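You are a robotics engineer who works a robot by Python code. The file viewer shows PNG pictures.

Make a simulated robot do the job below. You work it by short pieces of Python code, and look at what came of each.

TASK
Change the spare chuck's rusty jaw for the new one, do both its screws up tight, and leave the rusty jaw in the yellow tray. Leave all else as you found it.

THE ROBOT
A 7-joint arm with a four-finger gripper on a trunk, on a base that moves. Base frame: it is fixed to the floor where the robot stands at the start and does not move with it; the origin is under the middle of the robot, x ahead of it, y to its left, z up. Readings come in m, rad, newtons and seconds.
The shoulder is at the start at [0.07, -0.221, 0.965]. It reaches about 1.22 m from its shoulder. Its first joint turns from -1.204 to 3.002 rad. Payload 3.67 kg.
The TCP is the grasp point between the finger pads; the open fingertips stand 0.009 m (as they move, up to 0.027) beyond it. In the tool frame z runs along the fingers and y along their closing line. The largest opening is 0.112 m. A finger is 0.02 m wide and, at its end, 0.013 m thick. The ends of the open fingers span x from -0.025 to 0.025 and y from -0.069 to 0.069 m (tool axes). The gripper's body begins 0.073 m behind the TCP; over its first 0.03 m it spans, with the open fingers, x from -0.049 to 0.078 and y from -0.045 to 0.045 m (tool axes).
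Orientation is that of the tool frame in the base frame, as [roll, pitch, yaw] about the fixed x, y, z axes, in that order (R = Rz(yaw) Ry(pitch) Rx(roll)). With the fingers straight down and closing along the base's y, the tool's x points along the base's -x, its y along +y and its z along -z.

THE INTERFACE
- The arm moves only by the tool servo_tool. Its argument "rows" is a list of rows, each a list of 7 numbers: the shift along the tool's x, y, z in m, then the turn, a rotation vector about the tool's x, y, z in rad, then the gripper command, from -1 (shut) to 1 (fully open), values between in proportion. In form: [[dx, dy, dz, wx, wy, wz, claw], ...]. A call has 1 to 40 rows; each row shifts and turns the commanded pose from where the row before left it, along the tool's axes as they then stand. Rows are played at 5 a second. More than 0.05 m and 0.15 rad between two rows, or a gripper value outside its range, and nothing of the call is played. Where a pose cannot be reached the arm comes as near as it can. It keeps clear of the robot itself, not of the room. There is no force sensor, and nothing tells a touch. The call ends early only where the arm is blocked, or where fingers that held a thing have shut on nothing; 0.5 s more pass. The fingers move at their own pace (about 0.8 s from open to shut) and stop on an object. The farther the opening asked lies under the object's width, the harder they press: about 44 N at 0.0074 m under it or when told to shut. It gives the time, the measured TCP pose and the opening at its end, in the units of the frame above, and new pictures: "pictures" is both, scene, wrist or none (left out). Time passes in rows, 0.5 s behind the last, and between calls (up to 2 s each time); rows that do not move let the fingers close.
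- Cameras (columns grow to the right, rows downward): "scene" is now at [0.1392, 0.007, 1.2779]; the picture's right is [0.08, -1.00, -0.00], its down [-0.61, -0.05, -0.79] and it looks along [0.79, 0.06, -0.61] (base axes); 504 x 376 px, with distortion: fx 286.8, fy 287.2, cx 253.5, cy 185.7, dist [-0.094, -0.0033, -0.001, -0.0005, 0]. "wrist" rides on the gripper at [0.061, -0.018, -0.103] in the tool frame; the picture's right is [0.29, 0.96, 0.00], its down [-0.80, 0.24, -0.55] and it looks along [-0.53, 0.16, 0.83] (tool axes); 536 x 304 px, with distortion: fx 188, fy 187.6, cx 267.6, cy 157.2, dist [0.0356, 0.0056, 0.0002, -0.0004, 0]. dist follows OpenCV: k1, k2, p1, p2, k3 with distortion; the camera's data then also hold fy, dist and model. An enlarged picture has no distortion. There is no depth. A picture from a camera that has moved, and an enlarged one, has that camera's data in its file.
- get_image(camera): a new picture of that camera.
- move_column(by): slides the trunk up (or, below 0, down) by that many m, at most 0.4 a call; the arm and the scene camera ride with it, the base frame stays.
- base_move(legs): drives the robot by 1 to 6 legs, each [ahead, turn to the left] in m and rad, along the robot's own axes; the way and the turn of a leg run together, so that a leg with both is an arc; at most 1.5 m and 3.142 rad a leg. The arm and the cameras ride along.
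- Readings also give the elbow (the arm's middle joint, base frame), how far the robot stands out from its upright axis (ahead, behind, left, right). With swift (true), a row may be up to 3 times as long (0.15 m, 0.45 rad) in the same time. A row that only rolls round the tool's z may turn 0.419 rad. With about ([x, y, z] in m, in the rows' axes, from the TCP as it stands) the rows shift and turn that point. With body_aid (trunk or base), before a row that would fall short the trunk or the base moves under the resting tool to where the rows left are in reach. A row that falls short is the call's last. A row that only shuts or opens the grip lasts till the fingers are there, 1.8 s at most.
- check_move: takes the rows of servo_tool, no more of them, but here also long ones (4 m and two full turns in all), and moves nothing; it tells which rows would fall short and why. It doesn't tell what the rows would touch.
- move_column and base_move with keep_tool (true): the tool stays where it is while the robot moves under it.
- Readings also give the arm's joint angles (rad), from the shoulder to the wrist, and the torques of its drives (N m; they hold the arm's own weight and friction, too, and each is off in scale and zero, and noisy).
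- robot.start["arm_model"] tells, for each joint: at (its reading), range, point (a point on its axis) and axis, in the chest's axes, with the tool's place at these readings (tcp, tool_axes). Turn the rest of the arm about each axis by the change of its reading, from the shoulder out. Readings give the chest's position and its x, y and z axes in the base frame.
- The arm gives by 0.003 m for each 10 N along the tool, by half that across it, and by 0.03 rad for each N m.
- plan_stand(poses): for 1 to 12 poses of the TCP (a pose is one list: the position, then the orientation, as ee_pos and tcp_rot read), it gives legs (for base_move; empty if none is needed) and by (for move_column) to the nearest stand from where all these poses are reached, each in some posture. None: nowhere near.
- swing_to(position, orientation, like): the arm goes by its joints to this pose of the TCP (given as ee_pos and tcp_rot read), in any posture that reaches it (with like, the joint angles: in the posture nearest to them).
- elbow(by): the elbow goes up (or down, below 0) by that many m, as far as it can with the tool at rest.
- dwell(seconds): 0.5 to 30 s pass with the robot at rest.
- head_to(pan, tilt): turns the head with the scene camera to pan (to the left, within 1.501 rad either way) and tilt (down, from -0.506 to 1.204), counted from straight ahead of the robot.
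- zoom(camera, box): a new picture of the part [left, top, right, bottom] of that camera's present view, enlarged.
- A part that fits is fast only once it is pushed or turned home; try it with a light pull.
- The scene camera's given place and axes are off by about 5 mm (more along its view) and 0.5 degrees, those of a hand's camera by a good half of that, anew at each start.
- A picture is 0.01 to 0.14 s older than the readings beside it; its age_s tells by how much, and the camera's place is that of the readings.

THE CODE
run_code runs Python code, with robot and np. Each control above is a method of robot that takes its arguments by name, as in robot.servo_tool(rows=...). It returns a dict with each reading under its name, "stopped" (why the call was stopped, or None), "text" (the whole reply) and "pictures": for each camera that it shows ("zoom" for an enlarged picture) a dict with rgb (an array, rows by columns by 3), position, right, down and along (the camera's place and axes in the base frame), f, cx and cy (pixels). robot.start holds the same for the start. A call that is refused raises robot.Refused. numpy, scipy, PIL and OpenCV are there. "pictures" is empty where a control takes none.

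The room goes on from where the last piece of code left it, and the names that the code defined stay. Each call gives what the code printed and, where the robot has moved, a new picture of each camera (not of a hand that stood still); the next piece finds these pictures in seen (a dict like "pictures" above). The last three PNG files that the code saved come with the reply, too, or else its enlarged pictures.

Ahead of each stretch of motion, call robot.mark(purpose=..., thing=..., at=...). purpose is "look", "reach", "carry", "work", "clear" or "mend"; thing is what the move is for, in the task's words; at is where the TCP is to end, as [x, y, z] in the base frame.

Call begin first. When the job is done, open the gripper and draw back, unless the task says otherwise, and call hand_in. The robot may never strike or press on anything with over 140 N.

Request:
begin()

```text
The code runs in /workdir/runs/start0.
clock: 0.0
ee_pos: [0.3505, 0.2662, 1.0908]
tcp_rot: [-3.14, -0.002, 3.141]
finger_gap: 0.1122
joint angles: [2.178, 0.012, 1.817, 1.852, 2.222, 1.611, -1.211]
joint torques: [27.42, 13.64, 16.59, -10.8, -0.28, -0.05, -0.31]
elbow: [0.4918, -0.1956, 1.2706]
trunk travel left (down, up): [-0.413, 0.427]
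robot x, y, heading: [0.0, -0.0007, 0.0]
stands out: [0.587, 0.28, 0.344, 0.3]
chest position: [0.0005, -0.0008, 0.9648]
chest axes: [[1.0, 0.0, -0.0002], [0.0, 1.0, 0.0001], [0.0002, -0.0001, 1.0]]
head pan, tilt: [0.08, 0.658]
at 0 s; pictures: scene, wrist
```

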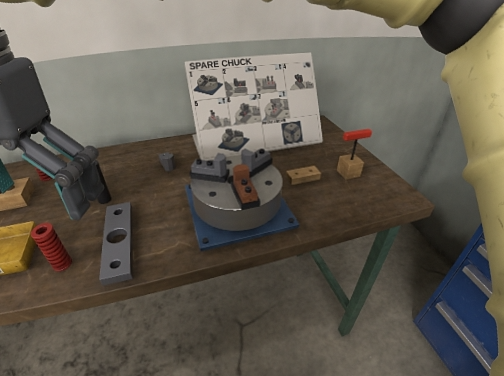

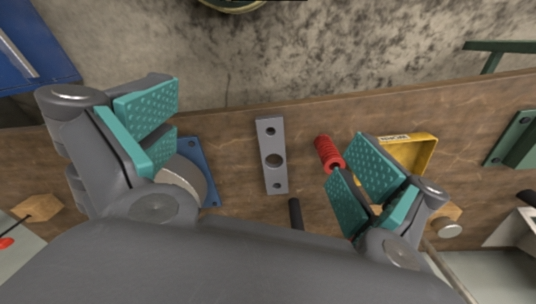

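```python
from PIL import Image
import cv2, json
def save(p, name, scale=1):
    im = Image.fromarray(np.asarray(p['rgb']).astype(np.uint8))
    if scale!=1: im = im.resize((int(im.width*scale), int(im.height*scale)), Image.LANCZOS)
    im.save(name)
z1 = robot.zoom(camera='scene', box=[180,45,330,160])
print(z1['text']); print({k:(v if k!='rgb' else v.shape) for k,v in z1['pictures']['zoom'].items()})
save(z1['pictures']['zoom'],'a.png',2)
z2 = robot.zoom(camera='scene', box=[175,135,315,255])
save(z2['pictures']['zoom'],'b.png',2)
z3 = robot.zoom(camera='scene', box=[275,115,385,200])
save(z3['pictures']['zoom'],'c.png',2)
print(robot.start.keys())
print(robot.start['arm_model'])
```

```text
3.16 times; it has an f, cx and cy of its own
{'position': array([0.1392, 0.007 , 1.2779]), 'right': array([ 8.020e-02, -9.968e-01, -1.000e-04]), 'down': array([-0.6093, -0.0489, -0.7914]), 'along': array([ 0.7889,  0.0635, -0.6113]), 'f': 905.5, 'cx': 246.8, 'cy': 457.5, 'age_s': 0.051, 'rgb': (376, 504, 3)}
dict_keys(['stopped', 'text', 'clock', 'ee_pos', 'tcp_rot', 'finger_gap', 'joint angles', 'joint torques', 'elbow', 'trunk travel left (down, up)', 'robot x, y, heading', 'stands out', 'chest position', 'chest axes', 'head pan, tilt', 'pictures', 'arm_model'])
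{'at': [2.17852, 0.01222, 1.81636, 1.85179, 2.22198, 1.61059, -1.21108], 'range': [[-1.15192, 2.96706], [-0.40143, 2.56563], [-2.56563, 2.56563], [0.03491, 2.51327], [-2.86234, 2.86234], [-2.00713, 2.00713], [-3.00197, 3.00197]], 'point': [[0.0699, -0.1361, 0.0001], [0.0699, -0.2214, 0.0001], [0.1979, -0.2233, 0.0892], [0.492, -0.1922, 0.3046], [0.4655, -0.0392, 0.3328], [0.3506, 0.2661, 0.3458], [0.3507, 0.2661, 0.2908]], 'axis': [[0.0, -1.0, 0.0001], [0.5711, -0.0001, -0.8209], [0.8208, -0.0121, 0.5711], [-0.5564, -0.243, 0.7946], [-0.3517, 0.9353, 0.0397], [-0.936, -0.352, -0.0002], [0.0002, -0.0001, -1.0]], 'slides': [False, False, False, False, False, False, False], 'tcp': [0.3507, 0.2661, 0.1243], 'tool_axes': [[-1.0, 0.0001, -0.0002], [0.0001, 1.0, -0.0001], [0.0002, -0.0001, -1.0]]}
at 0 s; pictures: a.png, b.png, c.png
```

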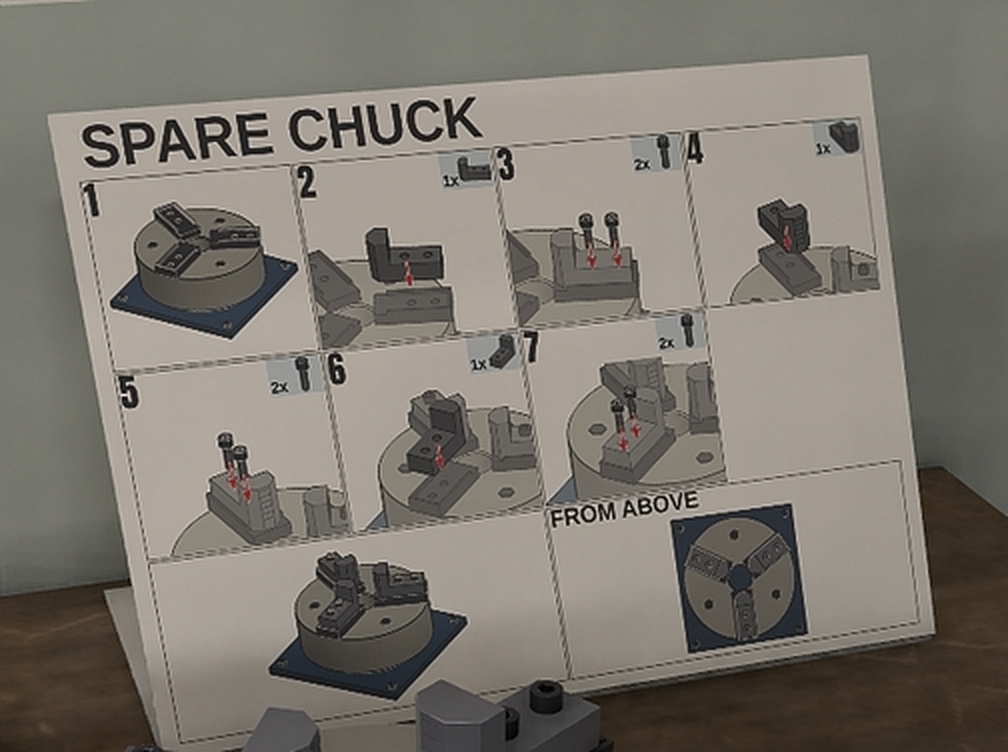

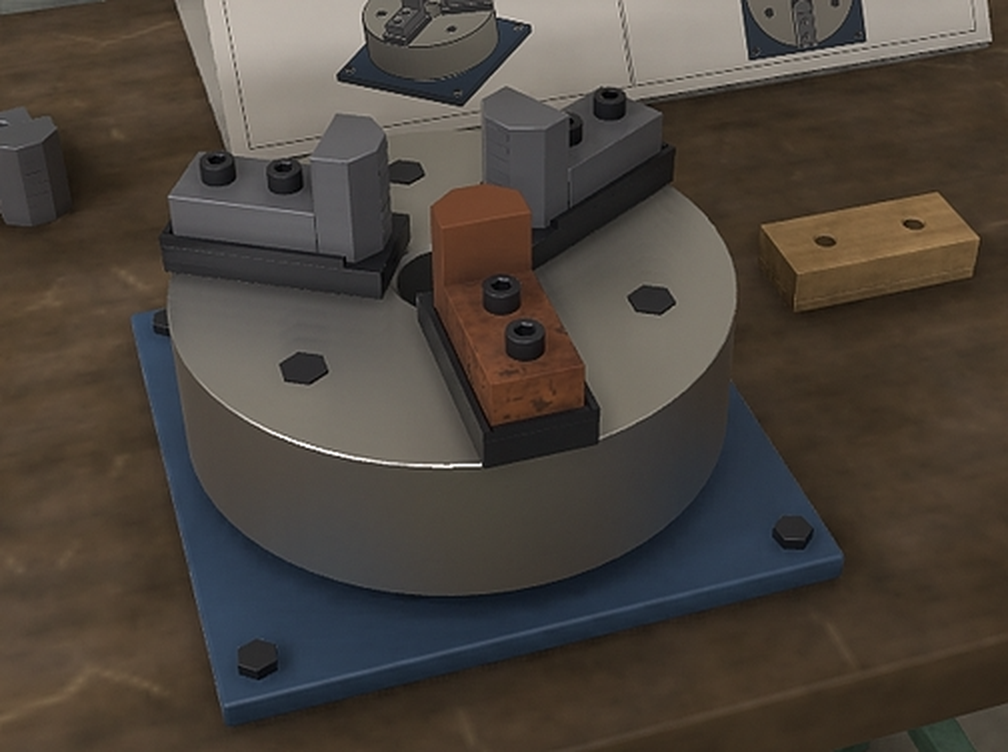

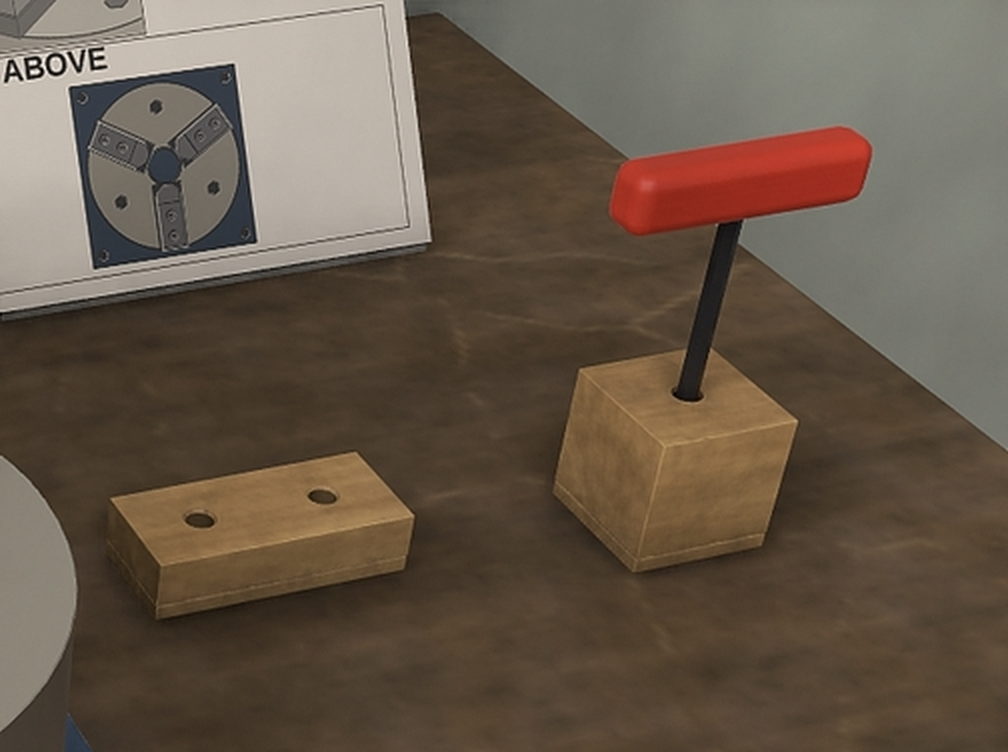

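```python
Z={}
def zoom(name, box, cam='scene', s=2):
    z = robot.zoom(camera=cam, box=box)['pictures']['zoom']
    Z[name]=z
    save(z,name+'.png',s)
    return z
zoom('left',[0,130,190,300])
zoom('newjaw',[135,135,205,187])
zoom('rusty',[210,155,280,215])
```

```text
at 0 s; pictures: left.png, newjaw.png, rusty.png
```

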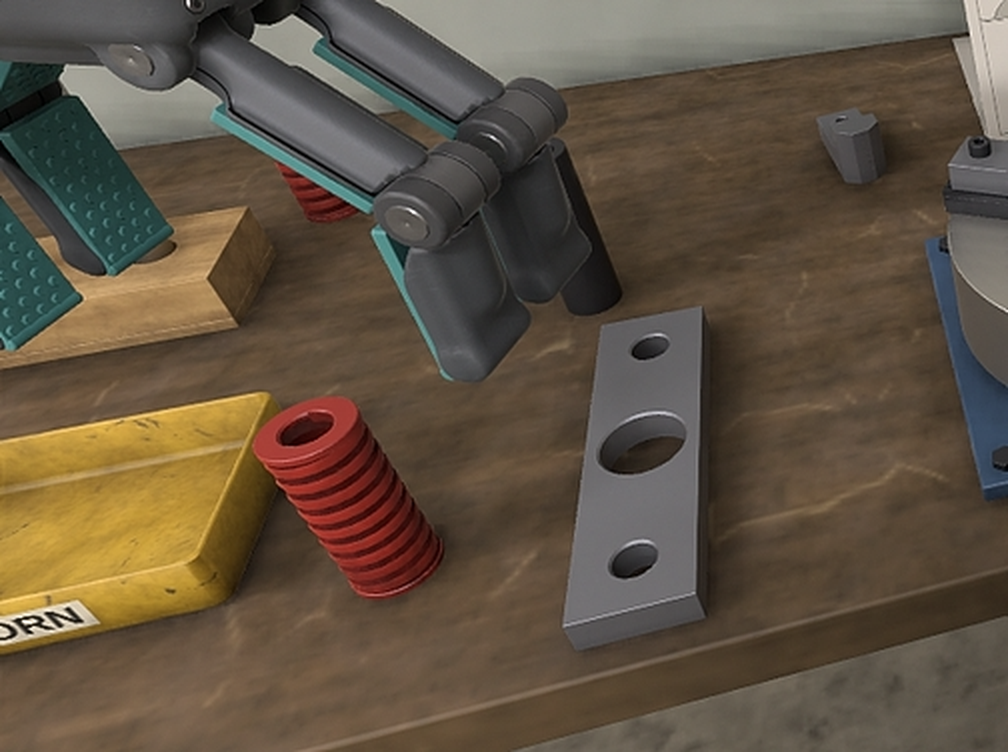

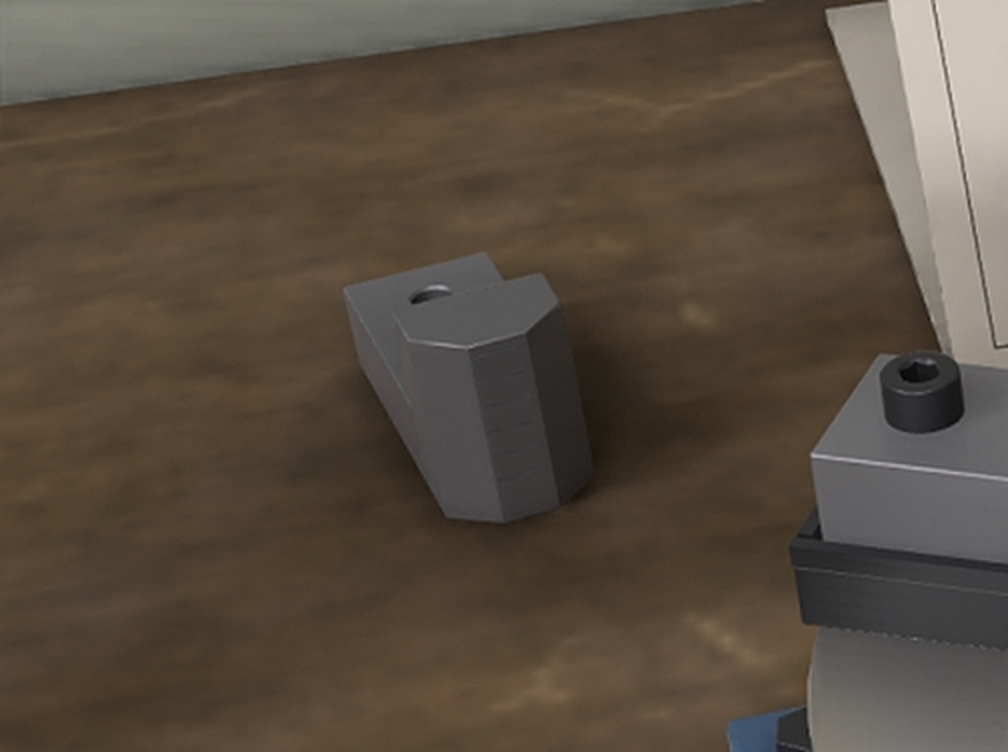

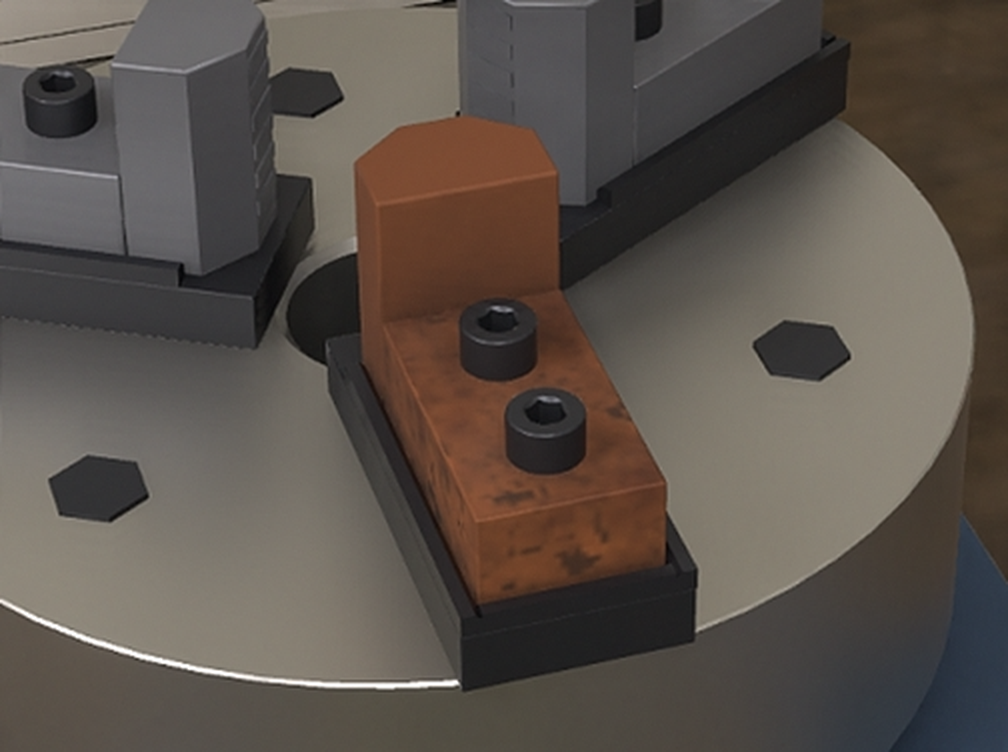

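```python
zoom('card1',[222,62,292,100])
zoom('card2',[192,90,292,135])
zoom('card3',[262,112,325,152])
```

```text
at 0 s; pictures: card1.png, card2.png, card3.png
```

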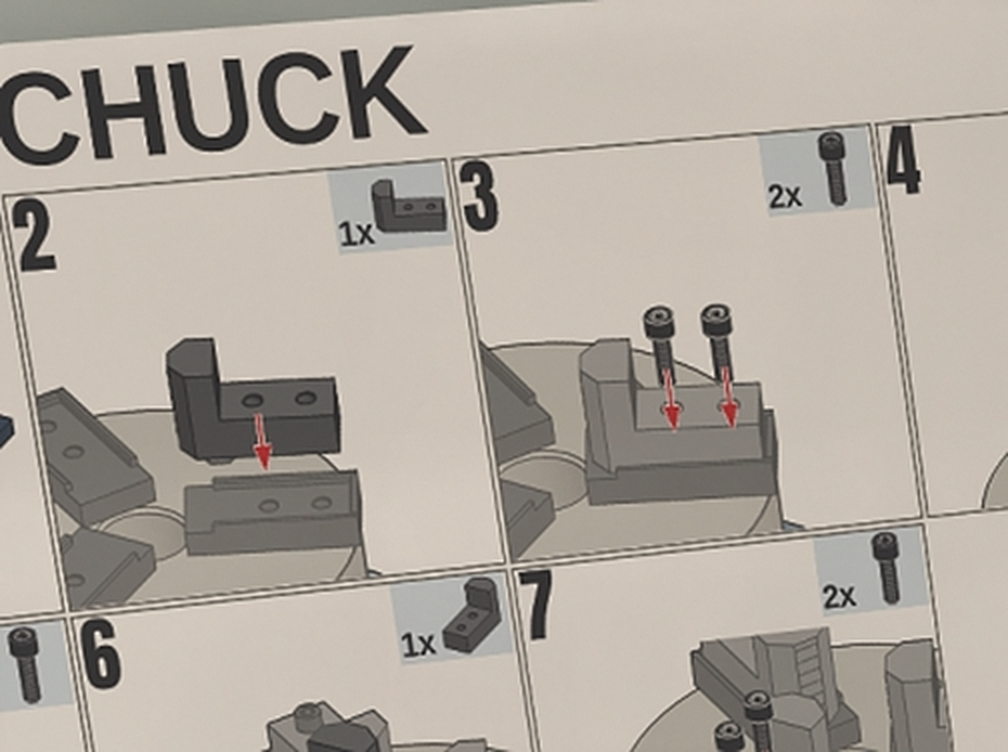

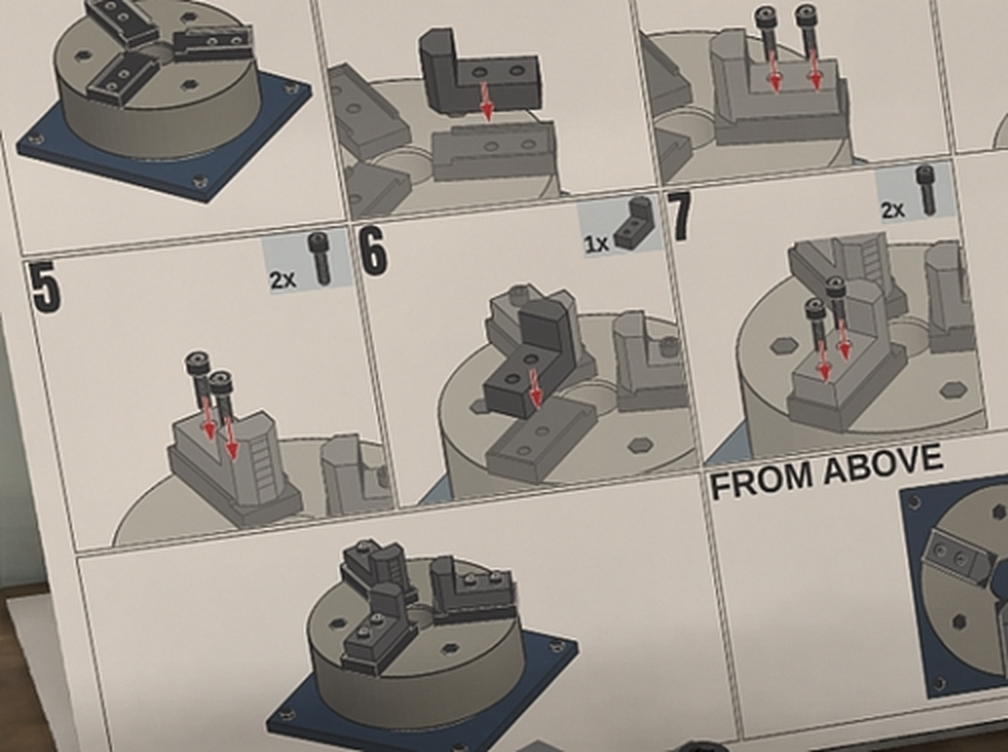

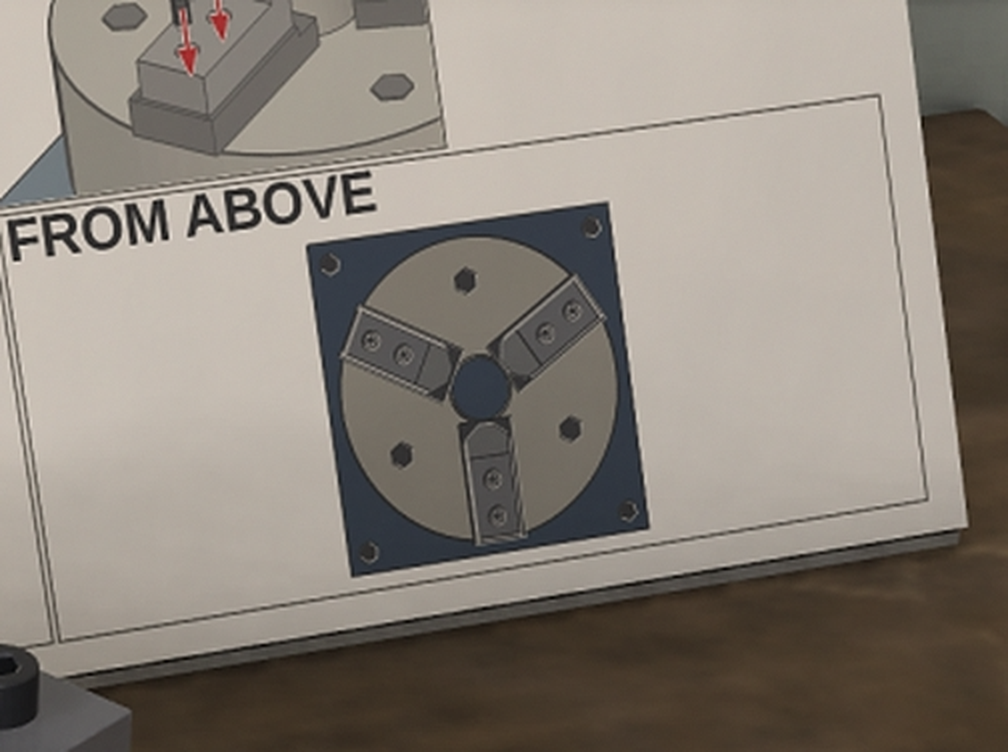

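```python
zoom('w_plate',[170,100,350,220],'wrist')
zoom('w_tray',[340,90,536,260],'wrist')
zoom('w_key',[0,170,130,270],'wrist')
for k in ['w_plate','left']:
    print({a:(v if a!='rgb' else v.shape) for a,v in Z[k].items()})
for c in ['scene','wrist']:
    print({a:(v if a!='rgb' else v.shape) for a,v in robot.start['pictures'][c].items()})
```

```text
{'position': array([0.2898, 0.2477, 1.1935]), 'right': array([-2.881e-01,  9.576e-01, -2.000e-04]), 'down': array([0.7972, 0.2399, 0.5541]), 'along': array([ 0.5306,  0.1596, -0.8324]), 'f': 480.6, 'cx': 286.7, 'cy': 145.9, 'age_s': 0.036, 'rgb': (306, 536, 3)}
{'position': array([0.1392, 0.007 , 1.2779]), 'right': array([ 8.020e-02, -9.968e-01, -1.000e-04]), 'down': array([-0.6093, -0.0489, -0.7914]), 'along': array([ 0.7889,  0.0635, -0.6113]), 'f': 564.8, 'cx': 597.8, 'cy': 120.6, 'age_s': 0.051, 'rgb': (376, 504, 3)}
{'position': array([0.1392, 0.007 , 1.2779]), 'right': array([ 8.020e-02, -9.968e-01, -1.000e-04]), 'down': array([-0.6093, -0.0489, -0.7914]), 'along': array([ 0.7889,  0.0635, -0.6113]), 'f': 286.8, 'cx': 253.5, 'cy': 185.7, 'fy': 287.2, 'dist': array([-0.094 , -0.0033, -0.001 , -0.0005,  0.    ]), 'model': 'radial', 'age_s': 0.051, 'rgb': (376, 504, 3)}
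{'position': array([0.2898, 0.2477, 1.1935]), 'right': array([-2.881e-01,  9.576e-01, -2.000e-04]), 'down': array([0.7972, 0.2399, 0.5541]), 'along': array([ 0.5306,  0.1596, -0.8324]), 'f': 188.0, 'cx': 267.6, 'cy': 157.2, 'fy': 187.6, 'dist': array([ 0.0356,  0.0056,  0.0002, -0.0004,  0.    ]), 'model': 'radial', 'age_s': 0.036, 'rgb': (304, 536, 3)}
at 0 s; pictures: w_plate.png, w_tray.png, w_key.png
```

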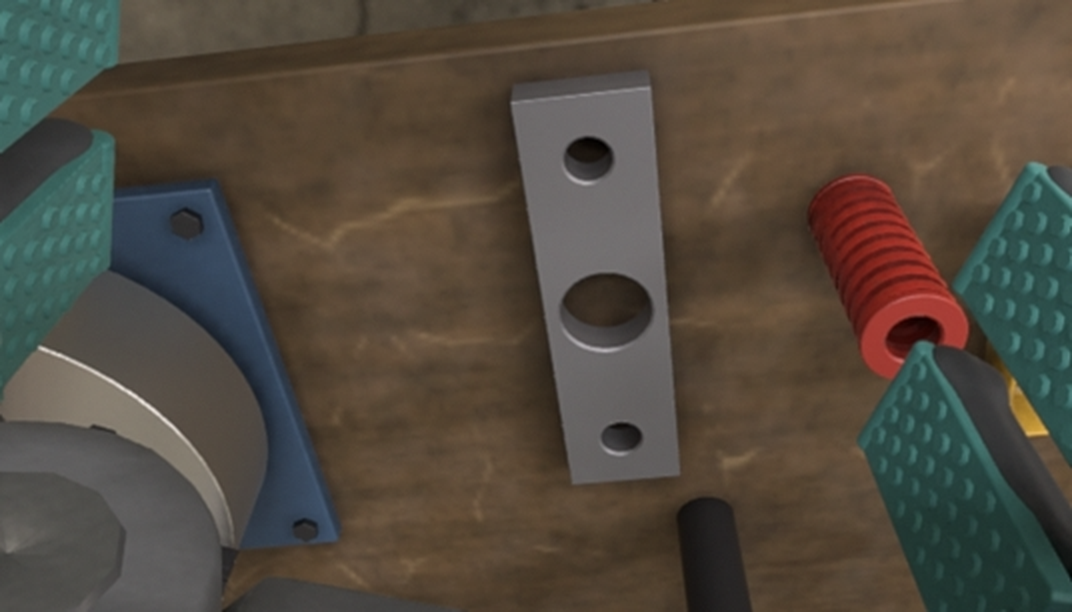

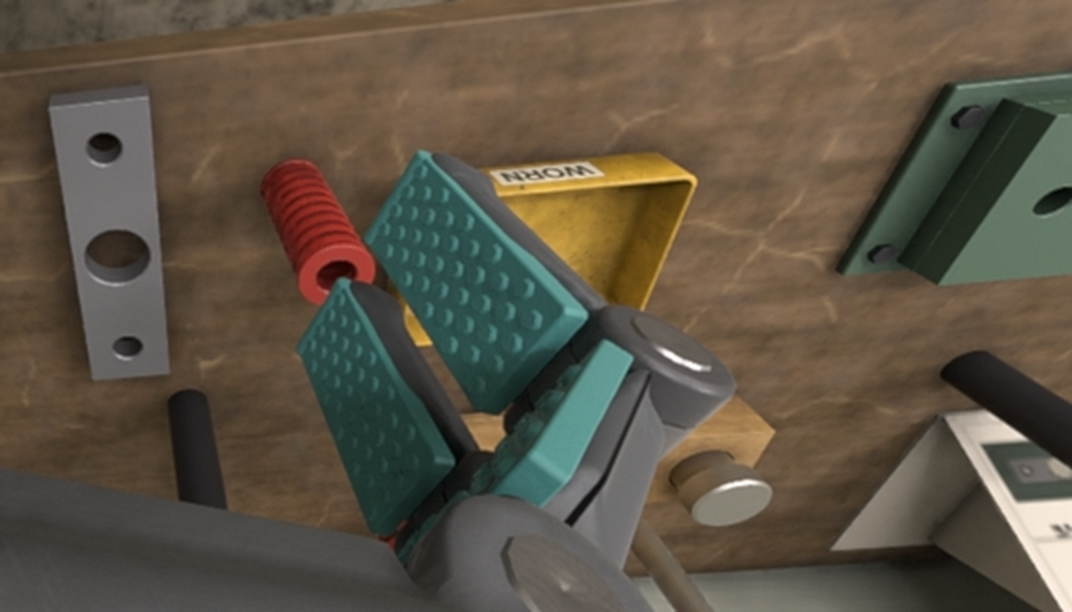

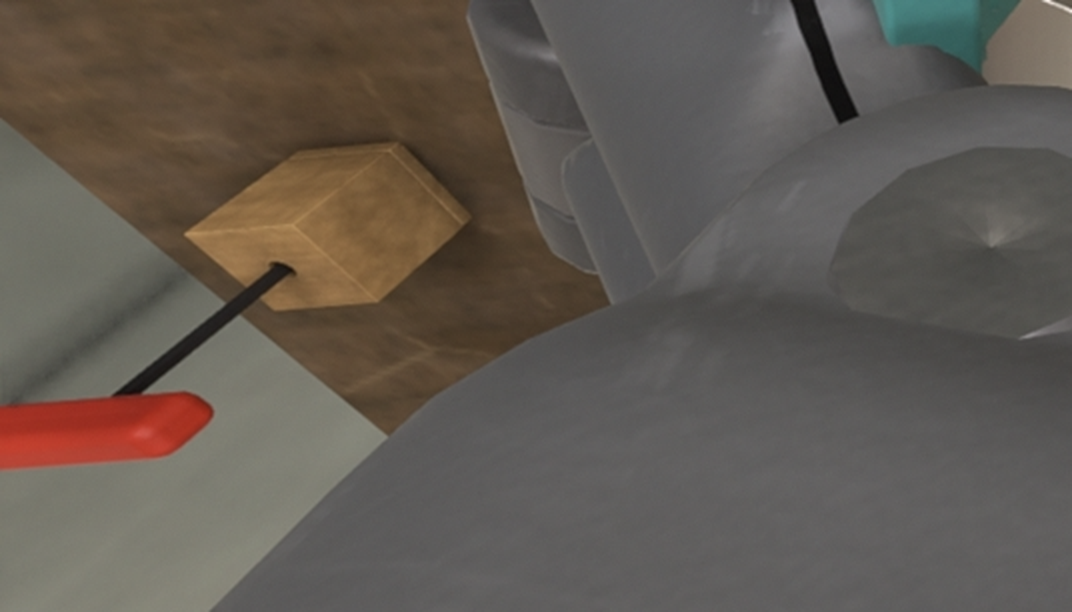

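```python
np.set_printoptions(precision=4, suppress=True, linewidth=150)
from scipy.spatial.transform import Rotation as Rot
Z['chuck']=z2['pictures']['zoom']; Z['key']=z3['pictures']['zoom']
def ray(p,uv,s=2):
    if isinstance(p,str): p=Z[p]
    u=(uv[0]+0.5)/s-0.5; v=(uv[1]+0.5)/s-0.5
    if 'dist' in p:
        K=np.array([[p['f'],0,p['cx']],[0,p['fy'],p['cy']],[0,0,1]])
        x,y=cv2.undistortPoints(np.array([[[u,v]]],float),K,np.array(p['dist'])).ravel()
    else:
        x=(u-p['cx'])/p['f']; y=(v-p['cy'])/p['f']
    d=x*np.array(p['right'])+y*np.array(p['down'])+np.array(p['along'])
    return np.array(p['position']), d/np.linalg.norm(d)
def tri(*rays):
    A=np.zeros((3,3));b=np.zeros(3)
    for o,d in rays:
        M=np.eye(3)-np.outer(d,d);A+=M;b+=M@o
    X=np.linalg.solve(A,b)
    return X,[float(round(np.linalg.norm(np.cross(X-o,d))*1000,2)) for o,d in rays]
def onz(p,uv,z,s=2):
    o,d=ray(p,uv,s); return o+d*(z-o[2])/d[2]
def proj(p,X,s=2):
    if isinstance(p,str): p=Z[p]
    D=np.asarray(X)-np.array(p['position'])
    x=D@np.array(p['right']);y=D@np.array(p['down']);z=D@np.array(p['along'])
    x=x/z;y=y/z
    if 'dist' in p:
        k1,k2,p1,p2,k3=p['dist'];r2=x*x+y*y;c=1+k1*r2+k2*r2*r2+k3*r2**3
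        x,y=x*c+2*p1*x*y+p2*(r2+2*x*x), y*c+p1*(r2+2*y*y)+2*p2*x*y
    u=x*p['f']+p['cx'];v=y*p.get('fy',p['f'])+p['cy']
    return np.stack([(u+0.5)*s-0.5,(v+0.5)*s-0.5],-1)
pairs={'bar hole near':(('left',(633,559)),('w_plate',(589,160))),
'bar hole mid':(('left',(642,442)),('w_plate',(606,312))),
'bar hole far':(('left',(650,347)),('w_plate',(621,438))),
'bar NL':(('left',(563,628)),('w_plate',(650,85))),
'bar NR':(('left',(697,594)),('w_plate',(511,101))),
'bar FL':(('left',(602,325)),('w_plate',(679,475))),
'bar FR':(('left',(702,307)),('w_plate',(572,485))),
'bar NL bottom':(('left',(577,650)),('w_plate',(648,71))),
'bar NR bottom':(('left',(706,617)),('w_plate',(514,85))),
'plate bolt':(('chuck',(258,655)),('w_plate',(186,225))),
'plate corner':(('chuck',(223,710)),('w_plate',(214,187))),
'kb NL':(('key',(665,446)),('w_key',(294,224))),
'kb NR':(('key',(797,420)),('w_key',(186,234))),
'kb FL':(('key',(580,370)),('w_key',(379,301))),
'kb NL bot':(('key',(637,572)),('w_key',(398,142))),
'kb FL bot':(('key',(553,494)),('w_key',(470,218))),
}
for k,(a,b) in pairs.items(): print(k,*tri(ray(*a),ray(*b)))
```

```text
bar hole near [0.4586 0.3066 0.8205] [2.14, 2.14]
bar hole mid [0.531  0.3372 0.8216] [1.93, 1.93]
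bar hole far [0.6057 0.3692 0.8196] [1.96, 1.96]
bar NL [0.4195 0.3206 0.8201] [2.22, 2.22]
bar NR [0.4431 0.2681 0.8187] [2.15, 2.15]
bar FL [0.6217 0.407  0.8199] [1.84, 1.84]
bar FR [0.6449 0.3546 0.8191] [2.67, 2.67]
bar NL bottom [0.4208 0.3217 0.8   ] [2.23, 2.23]
bar NR bottom [0.443  0.2685 0.8004] [2.35, 2.35]
plate bolt [0.5447 0.1425 0.8136] [2.45, 2.45]
plate corner [0.526  0.1511 0.8063] [2.47, 2.47]
kb NL [ 0.8229 -0.2067  0.8434] [4.61, 4.61]
kb NR [ 0.8425 -0.2524  0.8434] [4.98, 4.98]
kb FL [ 0.8687 -0.1871  0.8431] [4.99, 4.99]
kb NL bot [ 0.8237 -0.2079  0.7934] [5.01, 5.01]
kb FL bot [ 0.866  -0.1863  0.7955] [5.77, 5.77]
at 0 s; pictures: none, as the robot has not moved
```

```python
def zc(name,u,v,cam='scene',mag=6,s=2):
    W,H=(504,376) if cam=='scene' else (536,304)
    w=W/mag/2;h=H/mag/2
    u=min(max(u,w),W-w); v=min(max(v,h),H-h)
    return zoom(name,[int(round(u-w)),int(round(v-h)),int(round(u+w)),int(round(v+h))],cam,s)
zc('s0_screws',246,185,mag=14)
zc('s0_key',354,154)
zc('s0_block',304,176)
for k in ['s0_screws','s0_key','s0_block','rusty']:
    print({a:(v if a!='rgb' else v.shape) for a,v in Z[k].items() if a in('f','cx','cy','rgb')})
```

```text
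{'f': 3643.6, 'cx': 347.0, 'cy': 197.0, 'rgb': (376, 504, 3)}
{'f': 1639.2, 'cx': -335.9, 'cy': 374.1, 'rgb': (376, 504, 3)}
{'f': 1697.2, 'cx': -50.6, 'cy': 245.8, 'rgb': (376, 504, 3)}
{'f': 1797.4, 'cx': 305.7, 'cy': 192.5, 'rgb': (376, 504, 3)}
at 0 s; pictures: s0_screws.png, s0_key.png, s0_block.png
```

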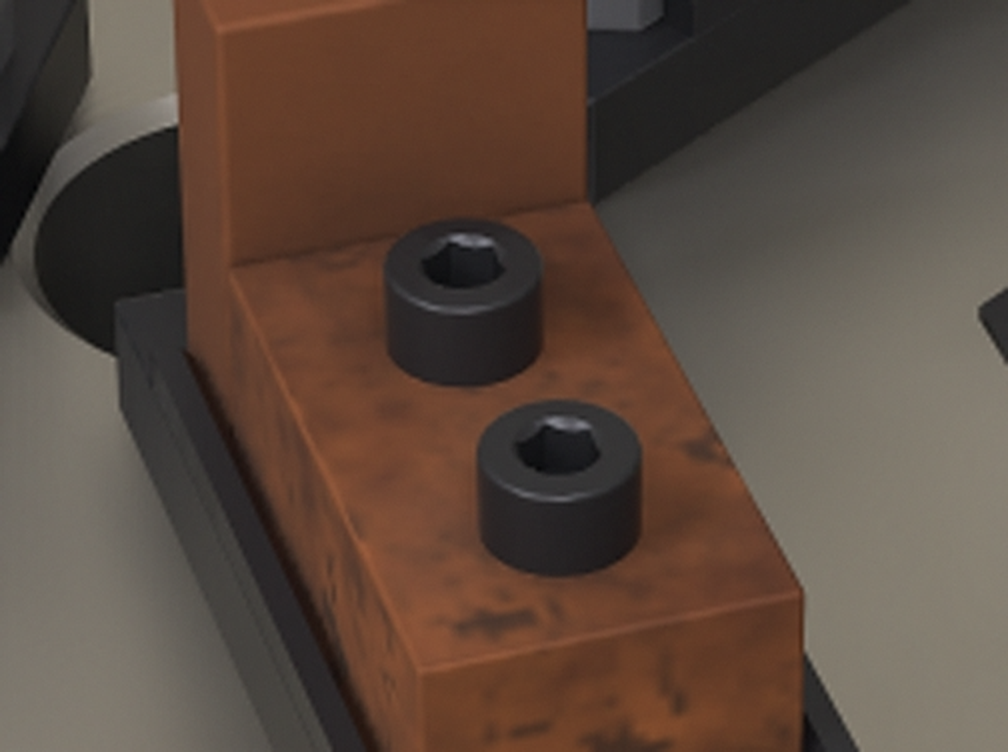

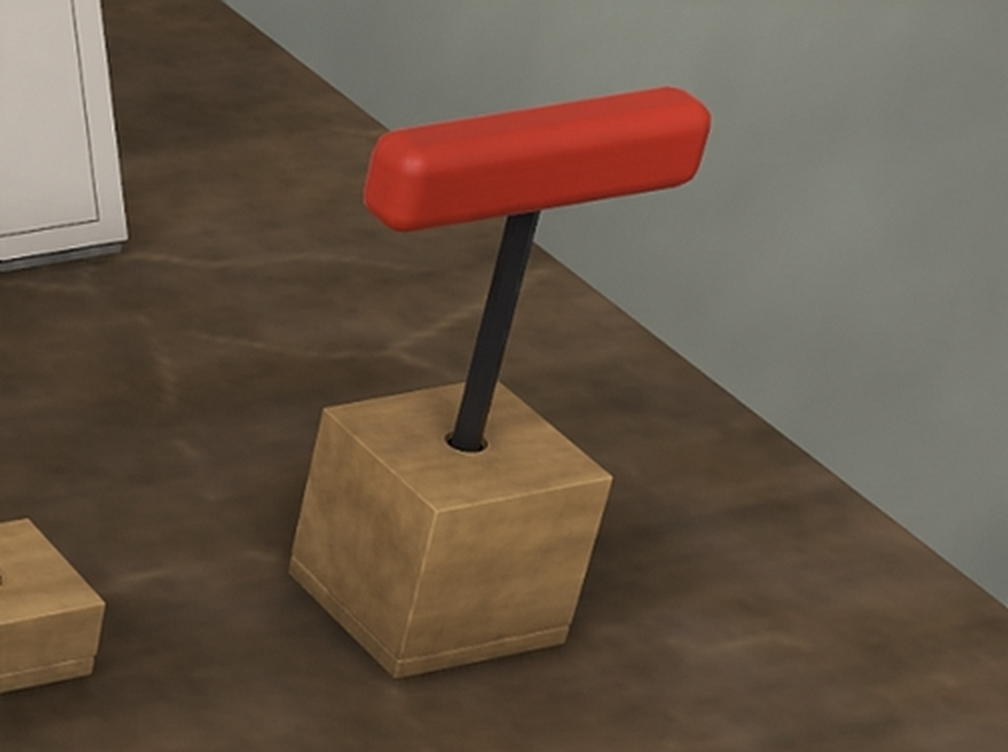

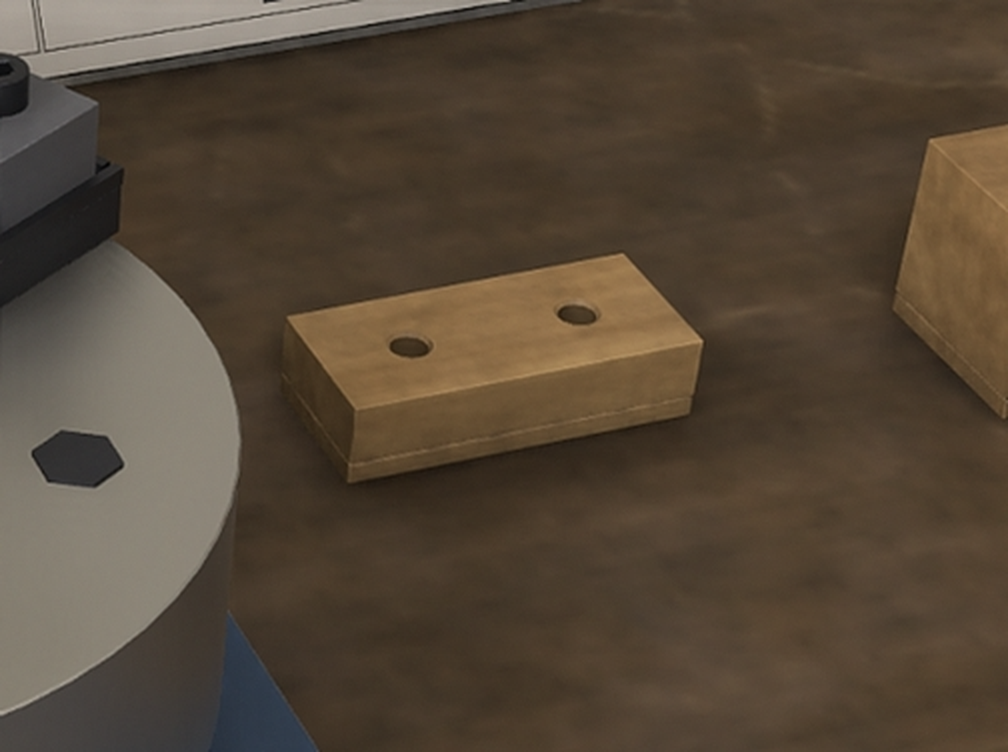

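```python
from scipy.optimize import least_squares
def Rz(a): c,s=np.cos(a),np.sin(a); return np.array([[c,-s,0],[s,c,0],[0,0,1]])
CAM={k:('wrist' if k.startswith('w') else 'scene') for k in Z}
P={}; PR={}   # params and priors (mean, sigma)
def addp(k,v,sig=None):
    P[k]=float(v)
    if sig: PR[k]=(float(v),sig)
for c,st,sr in (('scene',0.004,0.007),('wrist',0.0022,0.004)):
    for i in range(3):
        addp(f'{c}_t{i}',0,st*(1.5 if i==2 else 1)); addp(f'{c}_r{i}',0,sr)
addp('zt',0.80)
for k,v in dict(kb_x=.846,kb_y=-.22,kb_a=.39,kb_s=.025,kb_h=.048,
  sb_x=.76,sb_y=-.09,sb_a=.39,sb_l=.04,sb_w=.018,sb_h=.02,sb_d=.02,
  pl_x=.66,pl_y=.09,pl_a=.39,pl_s=.105,pl_h=.01,
  j_x=.56,j_y=.05,j_a=.39,j_z=.90,j_w=.015,j_l=.055,j_t=.025,
  bar_x=.531,bar_y=.337,bar_a=.39,bar_l=.11,bar_w=.029,bar_h=.02).items(): addp(k,v,0.5)
def camc(p,cam=None,Pp=None):
    Pp=Pp or P
    if isinstance(p,str): cam='wrist' if p.startswith('w') else 'scene'; p=Z[p]
    R=np.stack([p['right'],p['down'],p['along']],1)
    U,_,Vt=np.linalg.svd(R);R=U@Vt
    t=np.array([Pp[f'{cam}_t{i}'] for i in range(3)]); r=np.array([Pp[f'{cam}_r{i}'] for i in range(3)])
    q=dict(p); q['position']=np.array(p['position'])+R@t
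    R2=R@cv2.Rodrigues(r)[0]
    q['right'],q['down'],q['along']=R2.T
    return q
def W(o,Pp,x,y,z): return Rz(Pp[o+'_a'])@np.array([x,y,z])+np.array([Pp[o+'_x'],Pp[o+'_y'],0])
def kb(i,j,k): return lambda p: W('kb',p,i*p['kb_s'],j*p['kb_s'],p['zt']+k*p['kb_h'])
def sb(i,j,k): return lambda p: W('sb',p,i*p['sb_w'],j*p['sb_l'],p['zt']+k*p['sb_h'])
def sbh(j): return lambda p: W('sb',p,0,j*p['sb_d'],p['zt']+p['sb_h'])
def pl(i,j,k): return lambda p: W('pl',p,i*p['pl_s'],j*p['pl_s'],p['zt']+k*p['pl_h'])
def bar(i,j,k): return lambda p: W('bar',p,i*p['bar_l'],j*p['bar_w'],p['zt']+k*p['bar_h'])
def jw(i,j,k): return lambda p: W('j',p,i*p['j_l'],j*p['j_w'],p['j_z']+k*p['j_t'])
OBS=[('s0_key',(437,512),kb(-1,1,1)),('s0_key',(611,477),kb(-1,-1,1)),('s0_key',(324,409),kb(1,1,1)),('s0_key',(396,678),kb(-1,1,0)),('s0_key',(565,643),kb(-1,-1,0)),('s0_key',(289,572),kb(1,1,0)),
('w_key',(294,224),kb(-1,1,1)),('w_key',(186,234),kb(-1,-1,1)),('w_key',(379,301),kb(1,1,1)),('w_key',(398,142),kb(-1,1,0)),('w_key',(470,218),kb(1,1,0)),('w_key',(275,310),kb(1,-1,1)),
('s0_block',(357,409),sb(-1,1,1)),('s0_block',(702,341),sb(-1,-1,1)),('s0_block',(624,253),sb(1,-1,1)),('s0_block',(287,318),sb(1,1,1)),('s0_block',(349,483),sb(-1,1,0)),('s0_block',(689,414),sb(-1,-1,0)),
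('s0_block',(410,346),sbh(1)),('s0_block',(577,313),sbh(-1)),
('left',(563,628),bar(-1,1,1)),('left',(697,594),bar(-1,-1,1)),('left',(602,325),bar(1,1,1)),('left',(702,307),bar(1,-1,1)),('left',(577,650),bar(-1,1,0)),('left',(706,617),bar(-1,-1,0)),
('w_plate',(650,85),bar(-1,1,1)),('w_plate',(511,101),bar(-1,-1,1)),('w_plate',(679,475),bar(1,1,1)),('w_plate',(572,485),bar(1,-1,1)),('w_plate',(648,71),bar(-1,1,0)),('w_plate',(514,85),bar(-1,-1,0)),
('chuck',(222,710),pl(-1,1,1)),('chuck',(845,556),pl(-1,-1,1)),('chuck',(131,315),pl(1,1,1)),
('w_plate',(214,187),pl(-1,1,1)),('w_plate',(338,542),pl(1,1,1)),
('s0_screws',(421,672),jw(0,1,0)),('s0_screws',(803,591),jw(0,-1,0)),('s0_screws',(232,270),jw(1,1,0)),('s0_screws',(587,202),jw(1,-1,0)),('rusty',(377,204),jw(1,1,1)),('rusty',(557,172),jw(1,-1,1)),
]
EXTRA=[]
def solve(keys=None,verbose=True,loss='soft_l1'):
    keys=keys or list(P)
    def res(x):
        p=dict(P); p.update(zip(keys,x)); r=[]; cc={}
        for o in OBS:
            n,uv,f=o[:3]
            if n not in cc: cc[n]=camc(n,Pp=p)
            r+=list((proj(cc[n],f(p))-uv)/(o[3] if len(o)>3 else 1.2))
        for e in EXTRA: r+=list(e(p))
        r+=[(p[k]-m)/s for k,(m,s) in PR.items() if k in keys]
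        return np.array(r)
    S=least_squares(res,[P[k] for k in keys],x_scale=1e-3,loss=loss,f_scale=2)
    P.update(zip(keys,map(float,S.x)))
    sd=np.sqrt(np.diag(np.linalg.pinv(S.jac.T@S.jac)))
    if verbose:
        print('rms',np.sqrt(np.mean(S.fun**2)))
        print('; '.join(f'{k} {P[k]*1000:.2f}±{s*1000:.2f}' for k,s in zip(keys,sd)))
    return S
S=solve()
for o in OBS:
    e=proj(camc(o[0]),o[2](P))-o[1]
    if np.abs(e).max()>1.8: print(o[0],o[1],e)
```

```text
rms 0.5237669487200968
scene_t0 0.54±3.65; scene_r0 8.17±2.54; scene_t1 2.19±2.75; scene_r1 -2.13±3.51; scene_t2 2.64±3.93; scene_r2 -5.86±2.65; wrist_t0 0.13±2.11; wrist_r0 5.29±3.43; wrist_t1 0.52±2.07; wrist_r1 2.40±2.70; wrist_t2 -1.18±3.06; wrist_r2 3.88±3.46; zt 799.76±8.35; kb_x 847.81±11.65; kb_y -214.35±8.32; kb_a 407.04±5.90; kb_s 24.50±0.48; kb_h 48.65±0.94; sb_x 811.25±10.89; sb_y -78.38±5.91; sb_a 405.79±5.57; sb_l 44.42±0.87; sb_w 19.56±0.42; sb_h 21.17±0.50; sb_d 21.80±0.47; pl_x 674.80±8.29; pl_y 90.64±3.24; pl_a 404.47±4.39; pl_s 114.81±2.14; pl_h 9.95±1.29; j_x 575.73±384.12; j_y 49.01±37.66; j_a 407.71±4.44; j_z 919.09±313.36; j_w 15.46±13.63; j_l 54.80±48.31; j_t 24.21±21.34; bar_x 533.20±5.94; bar_y 338.24±3.67; bar_a 405.81±4.22; bar_l 110.29±2.15; bar_w 28.85±0.57; bar_h 18.13±0.79
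w_key (470, 218) [ 2.1184 -0.5627]
at 0 s; pictures: none, as the robot has not moved
```

```python
def Rdown(yaw): return Rz(yaw)@np.diag([1.,-1,-1])
def pose_of(r): return np.array(r['ee_pos'],float), Rot.from_euler('xyz',r['tcp_rot']).as_matrix()
ST={'p':np.array([0.3507,0.2660,1.0905]),'R':Rdown(np.pi),'g':1.0,'r':robot.start}
LOG=[]
def g_of(w): return float(np.clip(2*w/0.112-1,-1,1))
def rows_from(poses,p0=None,R0=None):
    p=ST['p'] if p0 is None else p0; R=ST['R'] if R0 is None else R0; rows=[]
    for (q,S,g) in poses:
        rows.append([*map(float,R.T@(q-p)),*map(float,Rot.from_matrix(R.T@S).as_rotvec()),float(g)]); p,R=q,S
    return rows
def show(r):
    print('stopped:',r['stopped'],'| t',r['clock'],'pos',np.array(r['ee_pos']),'rot',np.array(r['tcp_rot']),'gap',r['finger_gap'])
    print('  q',np.array(r['joint angles']),'tau',np.array(r['joint torques']),'elbow',np.array(r['elbow']),'chest',np.array(r['chest position']))
def play(poses,pictures=None,verbose=True,**kw):
    for i in range(0,len(poses),40):
        ch=poses[i:i+40]; rows=rows_from(ch)
        a=dict(rows=rows,**kw)
        if pictures: a['pictures']=pictures
        r=robot.servo_tool(**a)
        ST['p'],ST['R'],ST['g']=ch[-1]; ST['r']=r
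        LOG.append((ST['p'].copy(),ST['R'].copy(),{k:v for k,v in r.items() if k!='pictures'}))
        if r['stopped']: print(r['text']); break
    if verbose:
        show(r); pm,Rm=pose_of(r)
        print('  err mm',(pm-ST['p'])*1000,'mrad',Rot.from_matrix(Rm@ST['R'].T).as_rotvec()*1000)
    return r
def ease(n):
    t=np.arange(1,n+1)/n
    if n<4: return t
    a=min(0.3,2.0/n); v=1/(1-a)
    return np.where(t<a,v*t*t/(2*a),np.where(t>1-a,1-v*(1-t)**2/(2*a),v*(t-a/2)))
def line(p1,R1=None,g=None,dl=0.04,da=0.13,p0=None,R0=None,g0=None):
    p0=ST['p'] if p0 is None else p0; R0=ST['R'] if R0 is None else R0; g0=ST['g'] if g0 is None else g0
    R1=R0 if R1 is None else R1; g=g0 if g is None else g
    p1=np.array(p1,float); w=Rot.from_matrix(R1@R0.T).as_rotvec()
    n=max(1,int(np.ceil(max(np.linalg.norm(p1-p0)/dl,np.linalg.norm(w)/da))))
    while True:
        s=ease(n); m=np.diff(np.r_[0,s]).max()
        if m*np.linalg.norm(p1-p0)<=dl*1.001 and m*np.linalg.norm(w)<=da*1.001: break
        n+=1
    return [(p0+(p1-p0)*t,Rot.from_rotvec(w*t).as_matrix()@R0,g0+(g-g0)*t) for t in s]
c=camc('s0_screws')
for z in (0.91,0.92,0.93):
    a=onz(c,(560,448),z); b=onz(c,(464,263),z)
    print(z,a,b,Rz(-P['pl_a'])@(a-[P['pl_x'],P['pl_y'],0]))
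c=camc('s0_key'); o,d=ray(c,(538,158)); t=(P['kb_x']-o[0])/d[0]; print('handle',o+d*t)
c=camc(z1['pictures']['zoom'],'scene'); print('card',onz(c,(935,636),0.8),onz(c,(107,592),0.8))
L1=line([0.585,0.045,1.03],Rdown(2.7))
L2=line([0.85,-0.215,1.01],Rdown(1.977),p0=L1[-1][0],R0=L1[-1][1])
print(len(L1),len(L2))
print(robot.check_move(rows=rows_from(L1+L2))['text'])
```

```text
0.91 [0.6102 0.0567 0.91  ] [0.635  0.0674 0.91  ] [-0.0728 -0.0058  0.91  ]
0.92 [0.5973 0.0553 0.92  ] [0.6214 0.0657 0.92  ] [-0.0852 -0.002   0.92  ]
0.93 [0.5844 0.0539 0.93  ] [0.6078 0.064  0.93  ] [-0.0976  0.0018  0.93  ]
handle [ 0.8478 -0.2146  0.9258]
card [ 1.0351 -0.1593  0.8   ] [1.0446 0.3023 0.8   ]
11 12
every row is in reach
at 0 s; pictures: scene, wrist
```

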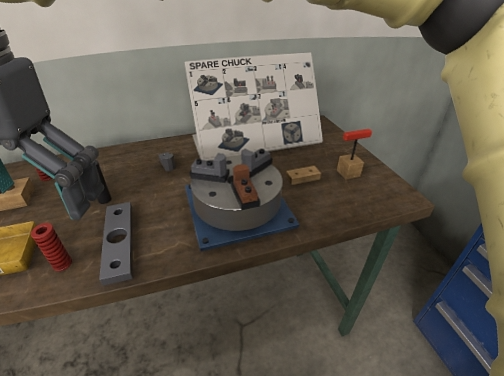

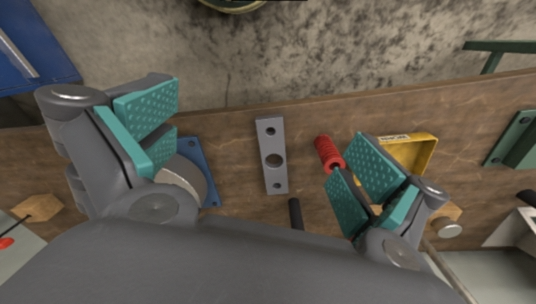

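```python
robot.mark(purpose='reach',thing='T-handle hex key',at=[0.85,-0.215,0.93])
r=play(line([0.585,0.045,1.02],Rdown(2.7)),pictures='both')
print(r['text'])
print({a:(v if a!='rgb' else v.shape) for a,v in r['pictures']['wrist'].items()})
print({a:(v if a!='rgb' else v.shape) for a,v in r['pictures']['scene'].items()})
def zat(name,X,mag=6,s=2):
    cam='wrist' if name.startswith('w') else 'scene'
    p=robot.get_image(camera=cam)['pictures'][cam]
    uv=proj(camc(p,cam),np.array(X,float),1)
    return zc(name,uv[0],uv[1],cam,mag,s)
zat('w1_screws',[0.603,0.06,0.925],6)
zat('w1_chuck',[0.63,0.07,0.9],2.2)
zat('w1_jaw',[0.61,0.063,0.92],3.2)
```

```text
stopped: None | t 2.8 pos [0.5868 0.0447 1.0191] rot [ 3.138 -0.004  2.7  ] gap 0.1122
  q [ 2.042  0.475  1.592  1.897  2.047  1.651 -1.253] tau [35.71  1.31 17.67 -7.9  -0.41  0.03 -0.29] elbow [ 0.4977 -0.4259  1.1825] chest [ 0.0005 -0.0008  0.9648]
  err mm [ 1.8 -0.3 -0.9] mrad [ 4.9575  2.0809 -0.0072]
clock: 2.8
ee_pos: [0.5868, 0.0447, 1.0191]
tcp_rot: [3.138, -0.004, 2.7]
finger_gap: 0.1122
joint angles: [2.042, 0.475, 1.592, 1.897, 2.047, 1.651, -1.253]
joint torques: [35.71, 1.31, 17.67, -7.9, -0.41, 0.03, -0.29]
elbow: [0.4977, -0.4259, 1.1825]
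joints allow a turn about the tool's z of: [4.887, -1.745]
trunk travel left (down, up): [-0.413, 0.427]
robot x, y, heading: [0.0, -0.0007, 0.0]
stands out: [0.64, 0.28, 0.3, 0.499]
chest position: [0.0005, -0.0008, 0.9648]
chest axes: [[1.0, 0.0, -0.0001], [0.0, 1.0, 0.0001], [0.0001, -0.0001, 1.0]]
head pan, tilt: [0.08, 0.658]
{'position': array([0.5224, 0.0529, 1.1215]), 'right': array([0.1478, 0.989 , 0.0038]), 'down': array([ 0.8243, -0.1253,  0.5521]), 'along': array([ 0.5465, -0.0784, -0.8338]), 'f': 188.0, 'cx': 267.6, 'cy': 157.2, 'fy': 187.6, 'dist': array([ 0.0356,  0.0056,  0.0002, -0.0004,  0.    ]), 'model': 'radial', 'age_s': 0.045, 'rgb': (304, 536, 3)}
{'position': array([0.1391, 0.007 , 1.278 ]), 'right': array([ 0.0802, -0.9968, -0.0001]), 'down': array([-0.6092, -0.0489, -0.7915]), 'along': array([ 0.7889,  0.0635, -0.6112]), 'f': 286.8, 'cx': 253.5, 'cy': 185.7, 'fy': 287.2, 'dist': array([-0.094 , -0.0033, -0.001 , -0.0005,  0.    ]), 'model': 'radial', 'age_s': 0.027, 'rgb': (376, 504, 3)}
at 3 s; pictures: scene, wrist, w1_screws.png, w1_chuck.png, w1_jaw.png
```

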